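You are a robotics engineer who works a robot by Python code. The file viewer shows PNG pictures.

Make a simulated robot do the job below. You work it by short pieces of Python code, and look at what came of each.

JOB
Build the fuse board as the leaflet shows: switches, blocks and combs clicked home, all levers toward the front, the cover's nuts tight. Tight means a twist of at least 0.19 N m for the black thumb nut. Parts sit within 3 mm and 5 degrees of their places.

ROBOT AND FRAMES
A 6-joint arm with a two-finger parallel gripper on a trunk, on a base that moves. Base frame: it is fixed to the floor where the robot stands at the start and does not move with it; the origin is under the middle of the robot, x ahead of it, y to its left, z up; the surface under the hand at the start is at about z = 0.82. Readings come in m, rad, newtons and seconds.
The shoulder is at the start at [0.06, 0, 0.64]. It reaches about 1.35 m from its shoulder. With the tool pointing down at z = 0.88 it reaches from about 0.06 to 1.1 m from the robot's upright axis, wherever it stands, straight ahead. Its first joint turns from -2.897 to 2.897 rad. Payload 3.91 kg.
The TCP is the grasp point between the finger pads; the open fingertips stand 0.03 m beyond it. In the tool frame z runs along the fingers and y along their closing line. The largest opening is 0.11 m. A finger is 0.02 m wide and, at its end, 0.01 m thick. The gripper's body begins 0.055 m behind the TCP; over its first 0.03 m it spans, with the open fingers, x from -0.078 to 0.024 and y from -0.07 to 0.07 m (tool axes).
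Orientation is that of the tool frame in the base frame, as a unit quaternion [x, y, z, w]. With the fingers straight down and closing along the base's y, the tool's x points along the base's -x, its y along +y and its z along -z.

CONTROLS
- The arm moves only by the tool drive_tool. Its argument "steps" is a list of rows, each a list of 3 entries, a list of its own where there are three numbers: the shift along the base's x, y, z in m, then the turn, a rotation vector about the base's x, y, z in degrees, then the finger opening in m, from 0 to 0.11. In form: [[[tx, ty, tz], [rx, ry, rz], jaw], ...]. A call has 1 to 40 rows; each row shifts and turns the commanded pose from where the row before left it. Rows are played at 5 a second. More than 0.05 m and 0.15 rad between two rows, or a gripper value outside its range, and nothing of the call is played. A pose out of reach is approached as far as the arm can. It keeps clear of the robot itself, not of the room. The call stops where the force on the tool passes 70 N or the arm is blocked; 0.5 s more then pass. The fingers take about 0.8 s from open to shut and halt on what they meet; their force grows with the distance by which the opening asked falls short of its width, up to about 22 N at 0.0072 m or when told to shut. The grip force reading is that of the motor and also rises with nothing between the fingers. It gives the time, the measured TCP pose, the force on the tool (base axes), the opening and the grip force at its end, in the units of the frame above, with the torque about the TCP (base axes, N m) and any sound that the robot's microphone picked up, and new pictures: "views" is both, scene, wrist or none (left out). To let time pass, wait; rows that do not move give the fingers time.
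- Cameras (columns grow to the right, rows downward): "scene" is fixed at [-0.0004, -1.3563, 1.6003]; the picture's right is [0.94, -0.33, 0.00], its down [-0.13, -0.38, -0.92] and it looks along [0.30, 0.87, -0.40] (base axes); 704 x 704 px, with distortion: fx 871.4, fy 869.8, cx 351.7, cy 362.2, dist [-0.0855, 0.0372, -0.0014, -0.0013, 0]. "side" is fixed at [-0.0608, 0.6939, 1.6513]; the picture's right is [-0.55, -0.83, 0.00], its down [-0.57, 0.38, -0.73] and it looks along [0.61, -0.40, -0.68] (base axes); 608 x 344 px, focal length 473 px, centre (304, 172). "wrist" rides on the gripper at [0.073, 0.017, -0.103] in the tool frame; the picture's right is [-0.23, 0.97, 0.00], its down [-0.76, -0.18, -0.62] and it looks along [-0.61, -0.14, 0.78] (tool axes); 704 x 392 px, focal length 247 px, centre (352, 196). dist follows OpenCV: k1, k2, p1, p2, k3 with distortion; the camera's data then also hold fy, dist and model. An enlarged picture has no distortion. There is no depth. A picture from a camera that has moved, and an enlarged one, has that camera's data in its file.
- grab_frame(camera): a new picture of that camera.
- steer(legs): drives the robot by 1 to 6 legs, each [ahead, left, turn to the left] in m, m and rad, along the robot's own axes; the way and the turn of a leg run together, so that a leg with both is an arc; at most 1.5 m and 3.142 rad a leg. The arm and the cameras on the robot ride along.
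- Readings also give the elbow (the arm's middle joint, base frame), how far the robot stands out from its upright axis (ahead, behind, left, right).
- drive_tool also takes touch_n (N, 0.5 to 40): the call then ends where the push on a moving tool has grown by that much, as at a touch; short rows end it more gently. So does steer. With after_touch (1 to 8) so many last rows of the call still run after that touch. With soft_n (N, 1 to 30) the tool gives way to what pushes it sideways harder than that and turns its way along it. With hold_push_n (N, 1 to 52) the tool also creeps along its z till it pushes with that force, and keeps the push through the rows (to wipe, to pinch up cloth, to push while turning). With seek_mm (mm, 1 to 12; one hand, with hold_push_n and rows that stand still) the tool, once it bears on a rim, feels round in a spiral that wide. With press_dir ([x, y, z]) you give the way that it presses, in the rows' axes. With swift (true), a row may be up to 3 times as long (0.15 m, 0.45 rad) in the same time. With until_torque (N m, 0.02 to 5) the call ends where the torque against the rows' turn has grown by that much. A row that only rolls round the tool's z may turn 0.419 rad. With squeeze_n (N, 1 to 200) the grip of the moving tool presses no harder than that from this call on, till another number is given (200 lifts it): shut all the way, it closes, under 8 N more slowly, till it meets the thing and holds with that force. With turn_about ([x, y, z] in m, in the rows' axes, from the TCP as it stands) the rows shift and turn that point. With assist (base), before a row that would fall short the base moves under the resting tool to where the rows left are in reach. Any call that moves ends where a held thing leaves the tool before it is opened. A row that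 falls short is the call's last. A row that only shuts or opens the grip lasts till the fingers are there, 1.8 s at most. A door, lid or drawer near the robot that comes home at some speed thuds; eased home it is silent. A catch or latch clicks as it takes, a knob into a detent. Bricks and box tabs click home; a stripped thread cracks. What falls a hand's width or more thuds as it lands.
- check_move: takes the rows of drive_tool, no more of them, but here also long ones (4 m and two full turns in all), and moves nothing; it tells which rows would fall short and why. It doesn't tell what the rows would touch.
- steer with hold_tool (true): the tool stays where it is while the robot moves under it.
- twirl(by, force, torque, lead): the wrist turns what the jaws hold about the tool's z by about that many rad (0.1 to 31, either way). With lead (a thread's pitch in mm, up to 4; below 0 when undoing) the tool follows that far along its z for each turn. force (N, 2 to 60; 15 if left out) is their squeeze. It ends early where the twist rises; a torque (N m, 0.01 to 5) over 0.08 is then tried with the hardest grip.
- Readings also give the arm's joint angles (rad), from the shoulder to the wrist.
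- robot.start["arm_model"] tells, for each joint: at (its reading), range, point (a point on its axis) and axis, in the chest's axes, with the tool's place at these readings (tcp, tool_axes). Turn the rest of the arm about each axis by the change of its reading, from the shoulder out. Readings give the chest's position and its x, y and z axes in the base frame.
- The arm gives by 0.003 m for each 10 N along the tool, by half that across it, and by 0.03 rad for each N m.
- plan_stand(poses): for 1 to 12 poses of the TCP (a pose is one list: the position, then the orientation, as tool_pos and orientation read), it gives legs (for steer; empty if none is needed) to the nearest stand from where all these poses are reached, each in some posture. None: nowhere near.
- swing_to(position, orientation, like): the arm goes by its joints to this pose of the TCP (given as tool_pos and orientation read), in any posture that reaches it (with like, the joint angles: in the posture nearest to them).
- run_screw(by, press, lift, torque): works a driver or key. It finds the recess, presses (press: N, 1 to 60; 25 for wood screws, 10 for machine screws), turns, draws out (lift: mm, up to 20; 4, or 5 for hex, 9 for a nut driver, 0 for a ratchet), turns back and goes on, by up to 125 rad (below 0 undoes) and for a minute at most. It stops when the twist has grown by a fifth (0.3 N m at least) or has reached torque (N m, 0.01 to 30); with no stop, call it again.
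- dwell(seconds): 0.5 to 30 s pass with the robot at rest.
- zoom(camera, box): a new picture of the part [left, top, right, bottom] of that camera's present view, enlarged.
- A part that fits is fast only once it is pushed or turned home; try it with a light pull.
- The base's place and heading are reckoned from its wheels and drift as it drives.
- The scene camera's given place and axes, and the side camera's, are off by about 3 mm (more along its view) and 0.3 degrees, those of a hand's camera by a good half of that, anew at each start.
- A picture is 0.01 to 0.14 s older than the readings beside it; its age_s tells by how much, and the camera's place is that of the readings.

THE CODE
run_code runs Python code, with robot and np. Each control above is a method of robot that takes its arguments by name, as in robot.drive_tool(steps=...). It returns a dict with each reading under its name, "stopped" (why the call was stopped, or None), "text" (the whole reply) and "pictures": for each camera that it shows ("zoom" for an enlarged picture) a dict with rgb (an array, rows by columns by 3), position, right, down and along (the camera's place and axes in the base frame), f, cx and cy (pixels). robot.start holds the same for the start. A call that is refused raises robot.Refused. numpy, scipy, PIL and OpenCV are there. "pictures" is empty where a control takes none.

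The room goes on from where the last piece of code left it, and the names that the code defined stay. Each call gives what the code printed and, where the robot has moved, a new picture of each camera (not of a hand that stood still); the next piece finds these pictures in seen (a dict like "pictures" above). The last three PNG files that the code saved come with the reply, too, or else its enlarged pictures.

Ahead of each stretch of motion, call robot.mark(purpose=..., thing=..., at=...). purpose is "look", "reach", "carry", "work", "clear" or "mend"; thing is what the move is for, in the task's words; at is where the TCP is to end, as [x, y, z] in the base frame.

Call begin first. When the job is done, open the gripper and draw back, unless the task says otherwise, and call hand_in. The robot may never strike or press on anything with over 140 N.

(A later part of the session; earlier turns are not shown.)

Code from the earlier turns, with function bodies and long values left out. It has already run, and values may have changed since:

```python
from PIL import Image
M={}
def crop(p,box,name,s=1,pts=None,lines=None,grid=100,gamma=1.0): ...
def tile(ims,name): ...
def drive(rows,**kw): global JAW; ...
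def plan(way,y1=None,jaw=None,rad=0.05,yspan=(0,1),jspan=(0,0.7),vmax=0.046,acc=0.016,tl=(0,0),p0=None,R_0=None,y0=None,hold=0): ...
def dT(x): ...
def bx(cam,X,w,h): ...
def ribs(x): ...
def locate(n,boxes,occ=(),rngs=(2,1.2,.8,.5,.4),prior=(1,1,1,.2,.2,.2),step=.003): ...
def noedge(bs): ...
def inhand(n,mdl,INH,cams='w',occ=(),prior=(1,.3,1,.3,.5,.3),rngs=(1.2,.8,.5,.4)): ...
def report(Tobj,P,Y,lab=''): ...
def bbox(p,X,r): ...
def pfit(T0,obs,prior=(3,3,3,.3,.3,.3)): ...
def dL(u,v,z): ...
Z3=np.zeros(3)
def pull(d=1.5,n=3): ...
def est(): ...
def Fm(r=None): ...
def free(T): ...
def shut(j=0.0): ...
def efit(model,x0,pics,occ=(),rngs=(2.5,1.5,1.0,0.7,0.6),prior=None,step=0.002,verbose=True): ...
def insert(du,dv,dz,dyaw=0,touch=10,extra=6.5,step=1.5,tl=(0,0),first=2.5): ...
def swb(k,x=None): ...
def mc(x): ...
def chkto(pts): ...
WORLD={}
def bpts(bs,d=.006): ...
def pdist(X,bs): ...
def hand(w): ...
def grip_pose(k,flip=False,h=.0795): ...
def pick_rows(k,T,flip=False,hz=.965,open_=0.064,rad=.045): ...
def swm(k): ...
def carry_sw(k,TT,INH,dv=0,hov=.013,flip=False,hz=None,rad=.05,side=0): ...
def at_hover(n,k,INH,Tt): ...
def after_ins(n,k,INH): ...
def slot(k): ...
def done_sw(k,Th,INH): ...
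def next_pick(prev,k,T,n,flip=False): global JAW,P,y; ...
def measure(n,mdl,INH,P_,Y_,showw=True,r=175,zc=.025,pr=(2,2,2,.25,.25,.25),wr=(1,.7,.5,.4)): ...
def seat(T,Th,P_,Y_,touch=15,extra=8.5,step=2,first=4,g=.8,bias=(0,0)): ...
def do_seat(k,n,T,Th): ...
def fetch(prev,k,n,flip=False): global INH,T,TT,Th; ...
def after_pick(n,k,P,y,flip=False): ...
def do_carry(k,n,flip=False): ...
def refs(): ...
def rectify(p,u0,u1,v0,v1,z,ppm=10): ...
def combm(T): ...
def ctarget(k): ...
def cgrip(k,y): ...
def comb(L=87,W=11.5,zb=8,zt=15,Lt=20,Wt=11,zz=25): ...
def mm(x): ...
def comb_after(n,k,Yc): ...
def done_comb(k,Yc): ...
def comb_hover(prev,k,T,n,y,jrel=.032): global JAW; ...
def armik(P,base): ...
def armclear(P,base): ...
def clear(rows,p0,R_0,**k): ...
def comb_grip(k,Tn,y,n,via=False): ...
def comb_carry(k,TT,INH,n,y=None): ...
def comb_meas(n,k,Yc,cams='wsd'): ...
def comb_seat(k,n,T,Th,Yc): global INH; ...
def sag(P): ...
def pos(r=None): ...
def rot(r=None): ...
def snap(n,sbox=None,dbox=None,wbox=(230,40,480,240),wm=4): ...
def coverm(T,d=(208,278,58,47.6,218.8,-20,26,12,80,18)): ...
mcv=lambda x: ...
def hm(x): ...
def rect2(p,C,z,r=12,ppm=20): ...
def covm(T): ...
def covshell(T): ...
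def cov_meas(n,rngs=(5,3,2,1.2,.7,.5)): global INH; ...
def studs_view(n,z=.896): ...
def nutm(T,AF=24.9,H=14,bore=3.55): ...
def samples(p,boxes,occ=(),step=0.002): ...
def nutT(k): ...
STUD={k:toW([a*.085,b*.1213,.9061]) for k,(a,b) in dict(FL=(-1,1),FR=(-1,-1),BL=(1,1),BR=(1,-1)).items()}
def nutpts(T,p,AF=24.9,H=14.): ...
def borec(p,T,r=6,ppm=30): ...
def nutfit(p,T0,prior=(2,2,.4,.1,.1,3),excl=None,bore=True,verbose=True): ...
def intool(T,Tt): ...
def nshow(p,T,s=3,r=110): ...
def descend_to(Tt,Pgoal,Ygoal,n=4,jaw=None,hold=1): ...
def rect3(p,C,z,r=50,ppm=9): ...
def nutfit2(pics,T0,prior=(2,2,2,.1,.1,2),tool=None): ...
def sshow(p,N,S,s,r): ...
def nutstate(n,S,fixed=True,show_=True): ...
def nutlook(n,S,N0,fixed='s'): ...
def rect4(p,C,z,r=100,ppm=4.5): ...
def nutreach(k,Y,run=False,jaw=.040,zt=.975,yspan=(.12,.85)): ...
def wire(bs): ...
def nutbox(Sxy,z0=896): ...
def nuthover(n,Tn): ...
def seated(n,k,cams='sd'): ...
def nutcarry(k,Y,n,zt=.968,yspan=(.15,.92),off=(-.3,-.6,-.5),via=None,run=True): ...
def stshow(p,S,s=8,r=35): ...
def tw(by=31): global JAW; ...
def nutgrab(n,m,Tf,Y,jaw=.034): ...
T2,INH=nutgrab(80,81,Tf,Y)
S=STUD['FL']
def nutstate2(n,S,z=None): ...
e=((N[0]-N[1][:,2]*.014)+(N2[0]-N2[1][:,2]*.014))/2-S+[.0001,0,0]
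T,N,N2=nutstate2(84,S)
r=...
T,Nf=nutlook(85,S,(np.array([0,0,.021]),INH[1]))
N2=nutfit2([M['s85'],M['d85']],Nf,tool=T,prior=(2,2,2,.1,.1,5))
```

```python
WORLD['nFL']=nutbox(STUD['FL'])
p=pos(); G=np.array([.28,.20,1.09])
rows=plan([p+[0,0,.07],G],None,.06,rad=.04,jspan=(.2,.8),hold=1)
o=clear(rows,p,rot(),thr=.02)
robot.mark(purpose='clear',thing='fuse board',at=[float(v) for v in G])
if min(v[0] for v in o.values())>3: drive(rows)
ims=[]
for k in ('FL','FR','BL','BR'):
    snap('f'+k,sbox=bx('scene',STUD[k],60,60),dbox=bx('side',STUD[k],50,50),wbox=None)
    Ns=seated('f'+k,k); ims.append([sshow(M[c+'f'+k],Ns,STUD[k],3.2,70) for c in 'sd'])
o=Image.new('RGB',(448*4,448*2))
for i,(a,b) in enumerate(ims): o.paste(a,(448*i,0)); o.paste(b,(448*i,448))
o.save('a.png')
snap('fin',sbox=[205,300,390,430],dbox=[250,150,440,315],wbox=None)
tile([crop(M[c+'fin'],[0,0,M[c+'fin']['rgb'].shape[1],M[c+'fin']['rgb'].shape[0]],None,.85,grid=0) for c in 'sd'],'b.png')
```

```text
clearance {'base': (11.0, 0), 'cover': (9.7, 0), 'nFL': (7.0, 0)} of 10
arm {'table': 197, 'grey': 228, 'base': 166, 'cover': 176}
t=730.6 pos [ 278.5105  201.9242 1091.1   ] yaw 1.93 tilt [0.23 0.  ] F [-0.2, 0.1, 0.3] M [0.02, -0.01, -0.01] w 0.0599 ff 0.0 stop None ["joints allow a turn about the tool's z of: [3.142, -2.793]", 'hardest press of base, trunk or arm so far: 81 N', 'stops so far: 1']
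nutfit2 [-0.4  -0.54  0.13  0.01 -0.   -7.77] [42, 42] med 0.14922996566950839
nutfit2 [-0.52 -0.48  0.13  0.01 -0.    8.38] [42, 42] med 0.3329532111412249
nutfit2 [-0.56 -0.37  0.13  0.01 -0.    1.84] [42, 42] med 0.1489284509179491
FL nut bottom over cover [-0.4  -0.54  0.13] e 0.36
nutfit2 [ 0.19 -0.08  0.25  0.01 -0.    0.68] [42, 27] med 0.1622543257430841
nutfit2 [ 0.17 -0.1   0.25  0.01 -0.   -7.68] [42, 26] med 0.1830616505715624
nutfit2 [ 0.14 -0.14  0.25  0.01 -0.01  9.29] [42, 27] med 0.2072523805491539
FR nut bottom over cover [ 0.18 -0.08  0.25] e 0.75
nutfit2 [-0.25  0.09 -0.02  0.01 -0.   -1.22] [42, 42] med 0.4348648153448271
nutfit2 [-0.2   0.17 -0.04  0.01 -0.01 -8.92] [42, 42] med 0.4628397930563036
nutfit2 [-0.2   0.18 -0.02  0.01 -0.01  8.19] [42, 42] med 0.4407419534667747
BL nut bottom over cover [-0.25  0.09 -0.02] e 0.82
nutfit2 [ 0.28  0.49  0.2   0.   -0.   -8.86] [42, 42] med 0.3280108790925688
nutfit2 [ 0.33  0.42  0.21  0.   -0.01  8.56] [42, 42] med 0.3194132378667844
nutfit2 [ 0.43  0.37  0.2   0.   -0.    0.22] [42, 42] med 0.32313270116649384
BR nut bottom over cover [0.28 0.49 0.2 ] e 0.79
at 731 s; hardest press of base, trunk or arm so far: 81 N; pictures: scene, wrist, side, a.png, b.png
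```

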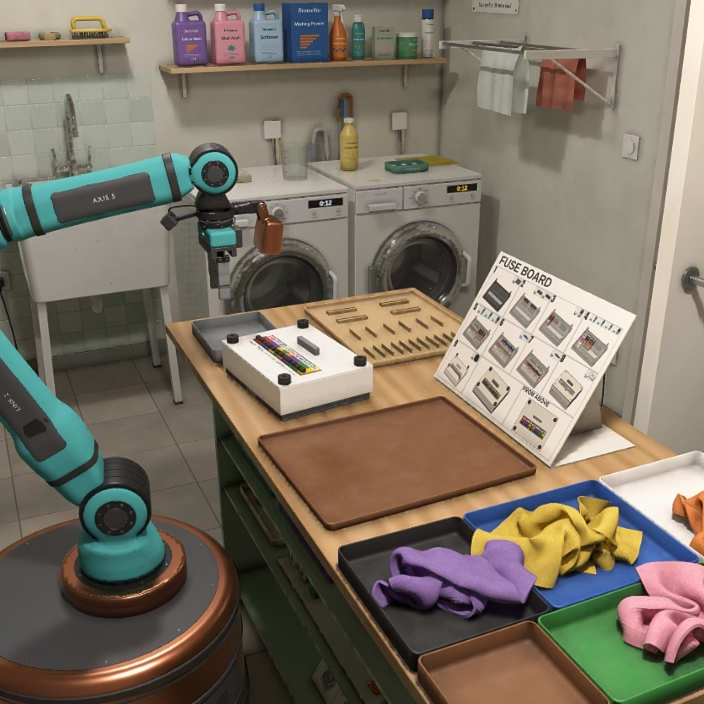

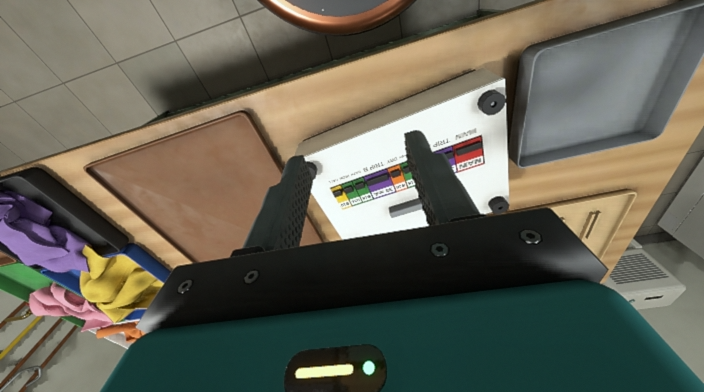

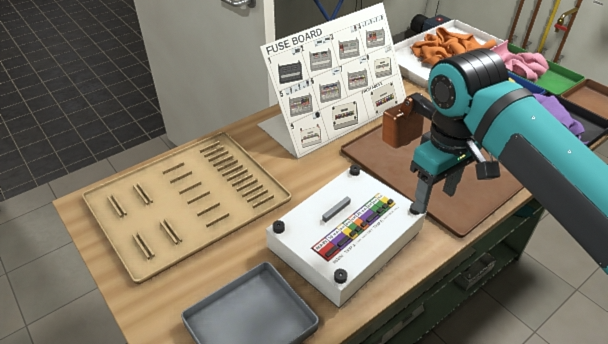

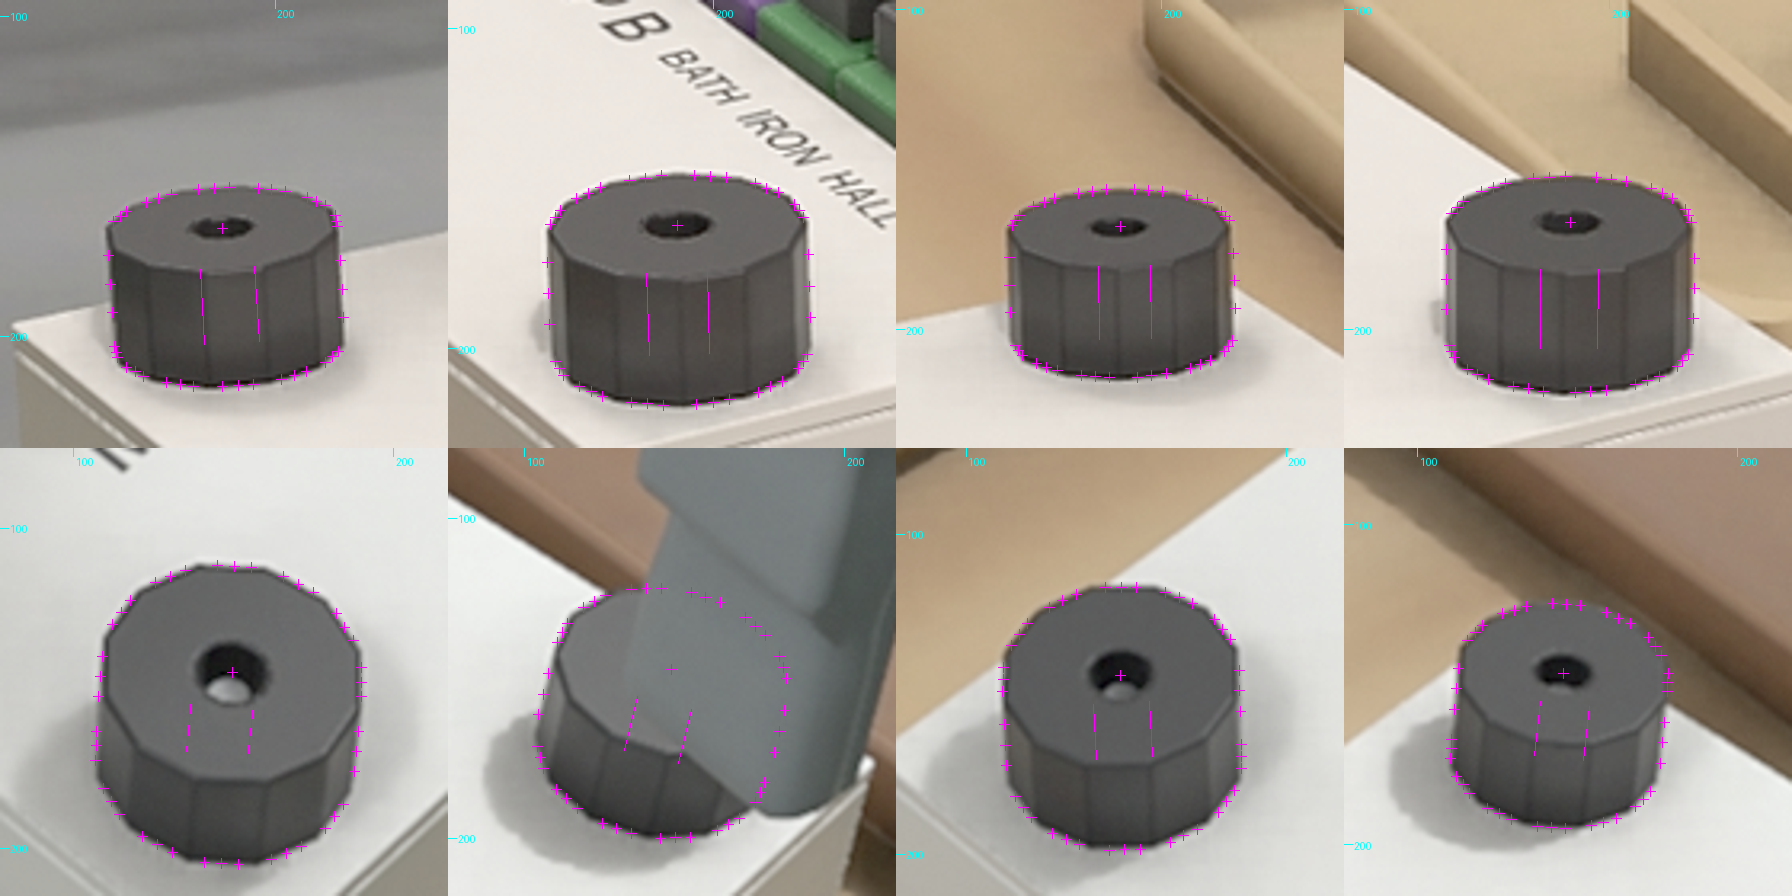

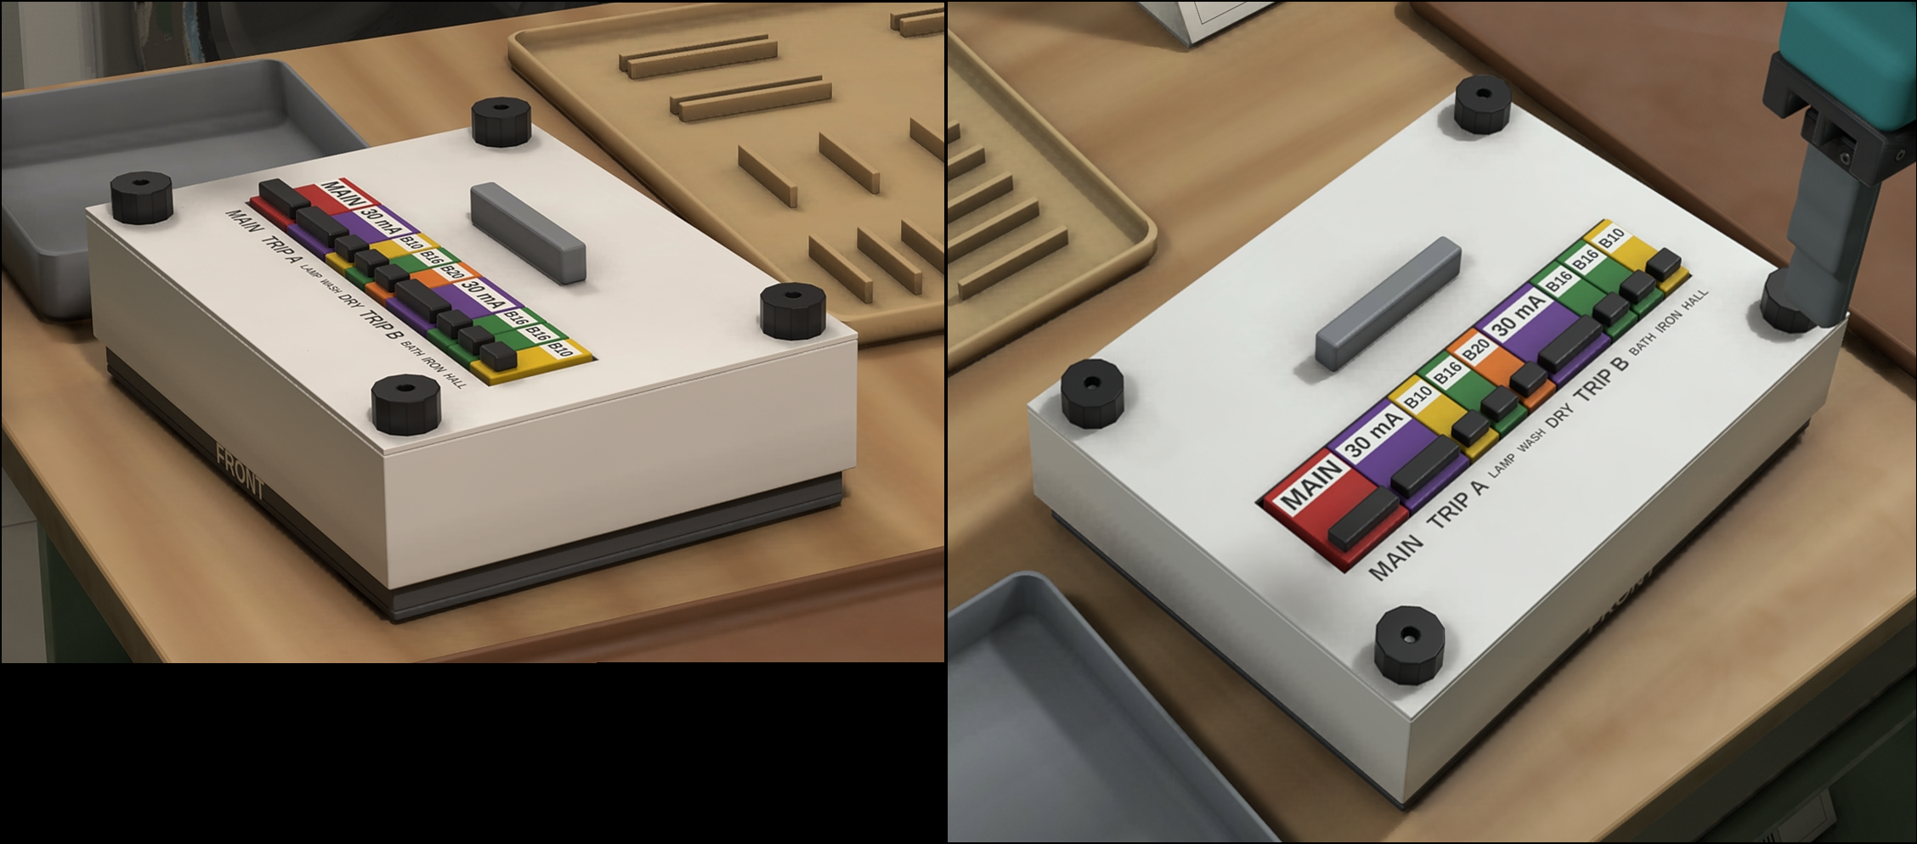

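Request:
hand_in()

```text
Handed in.
```

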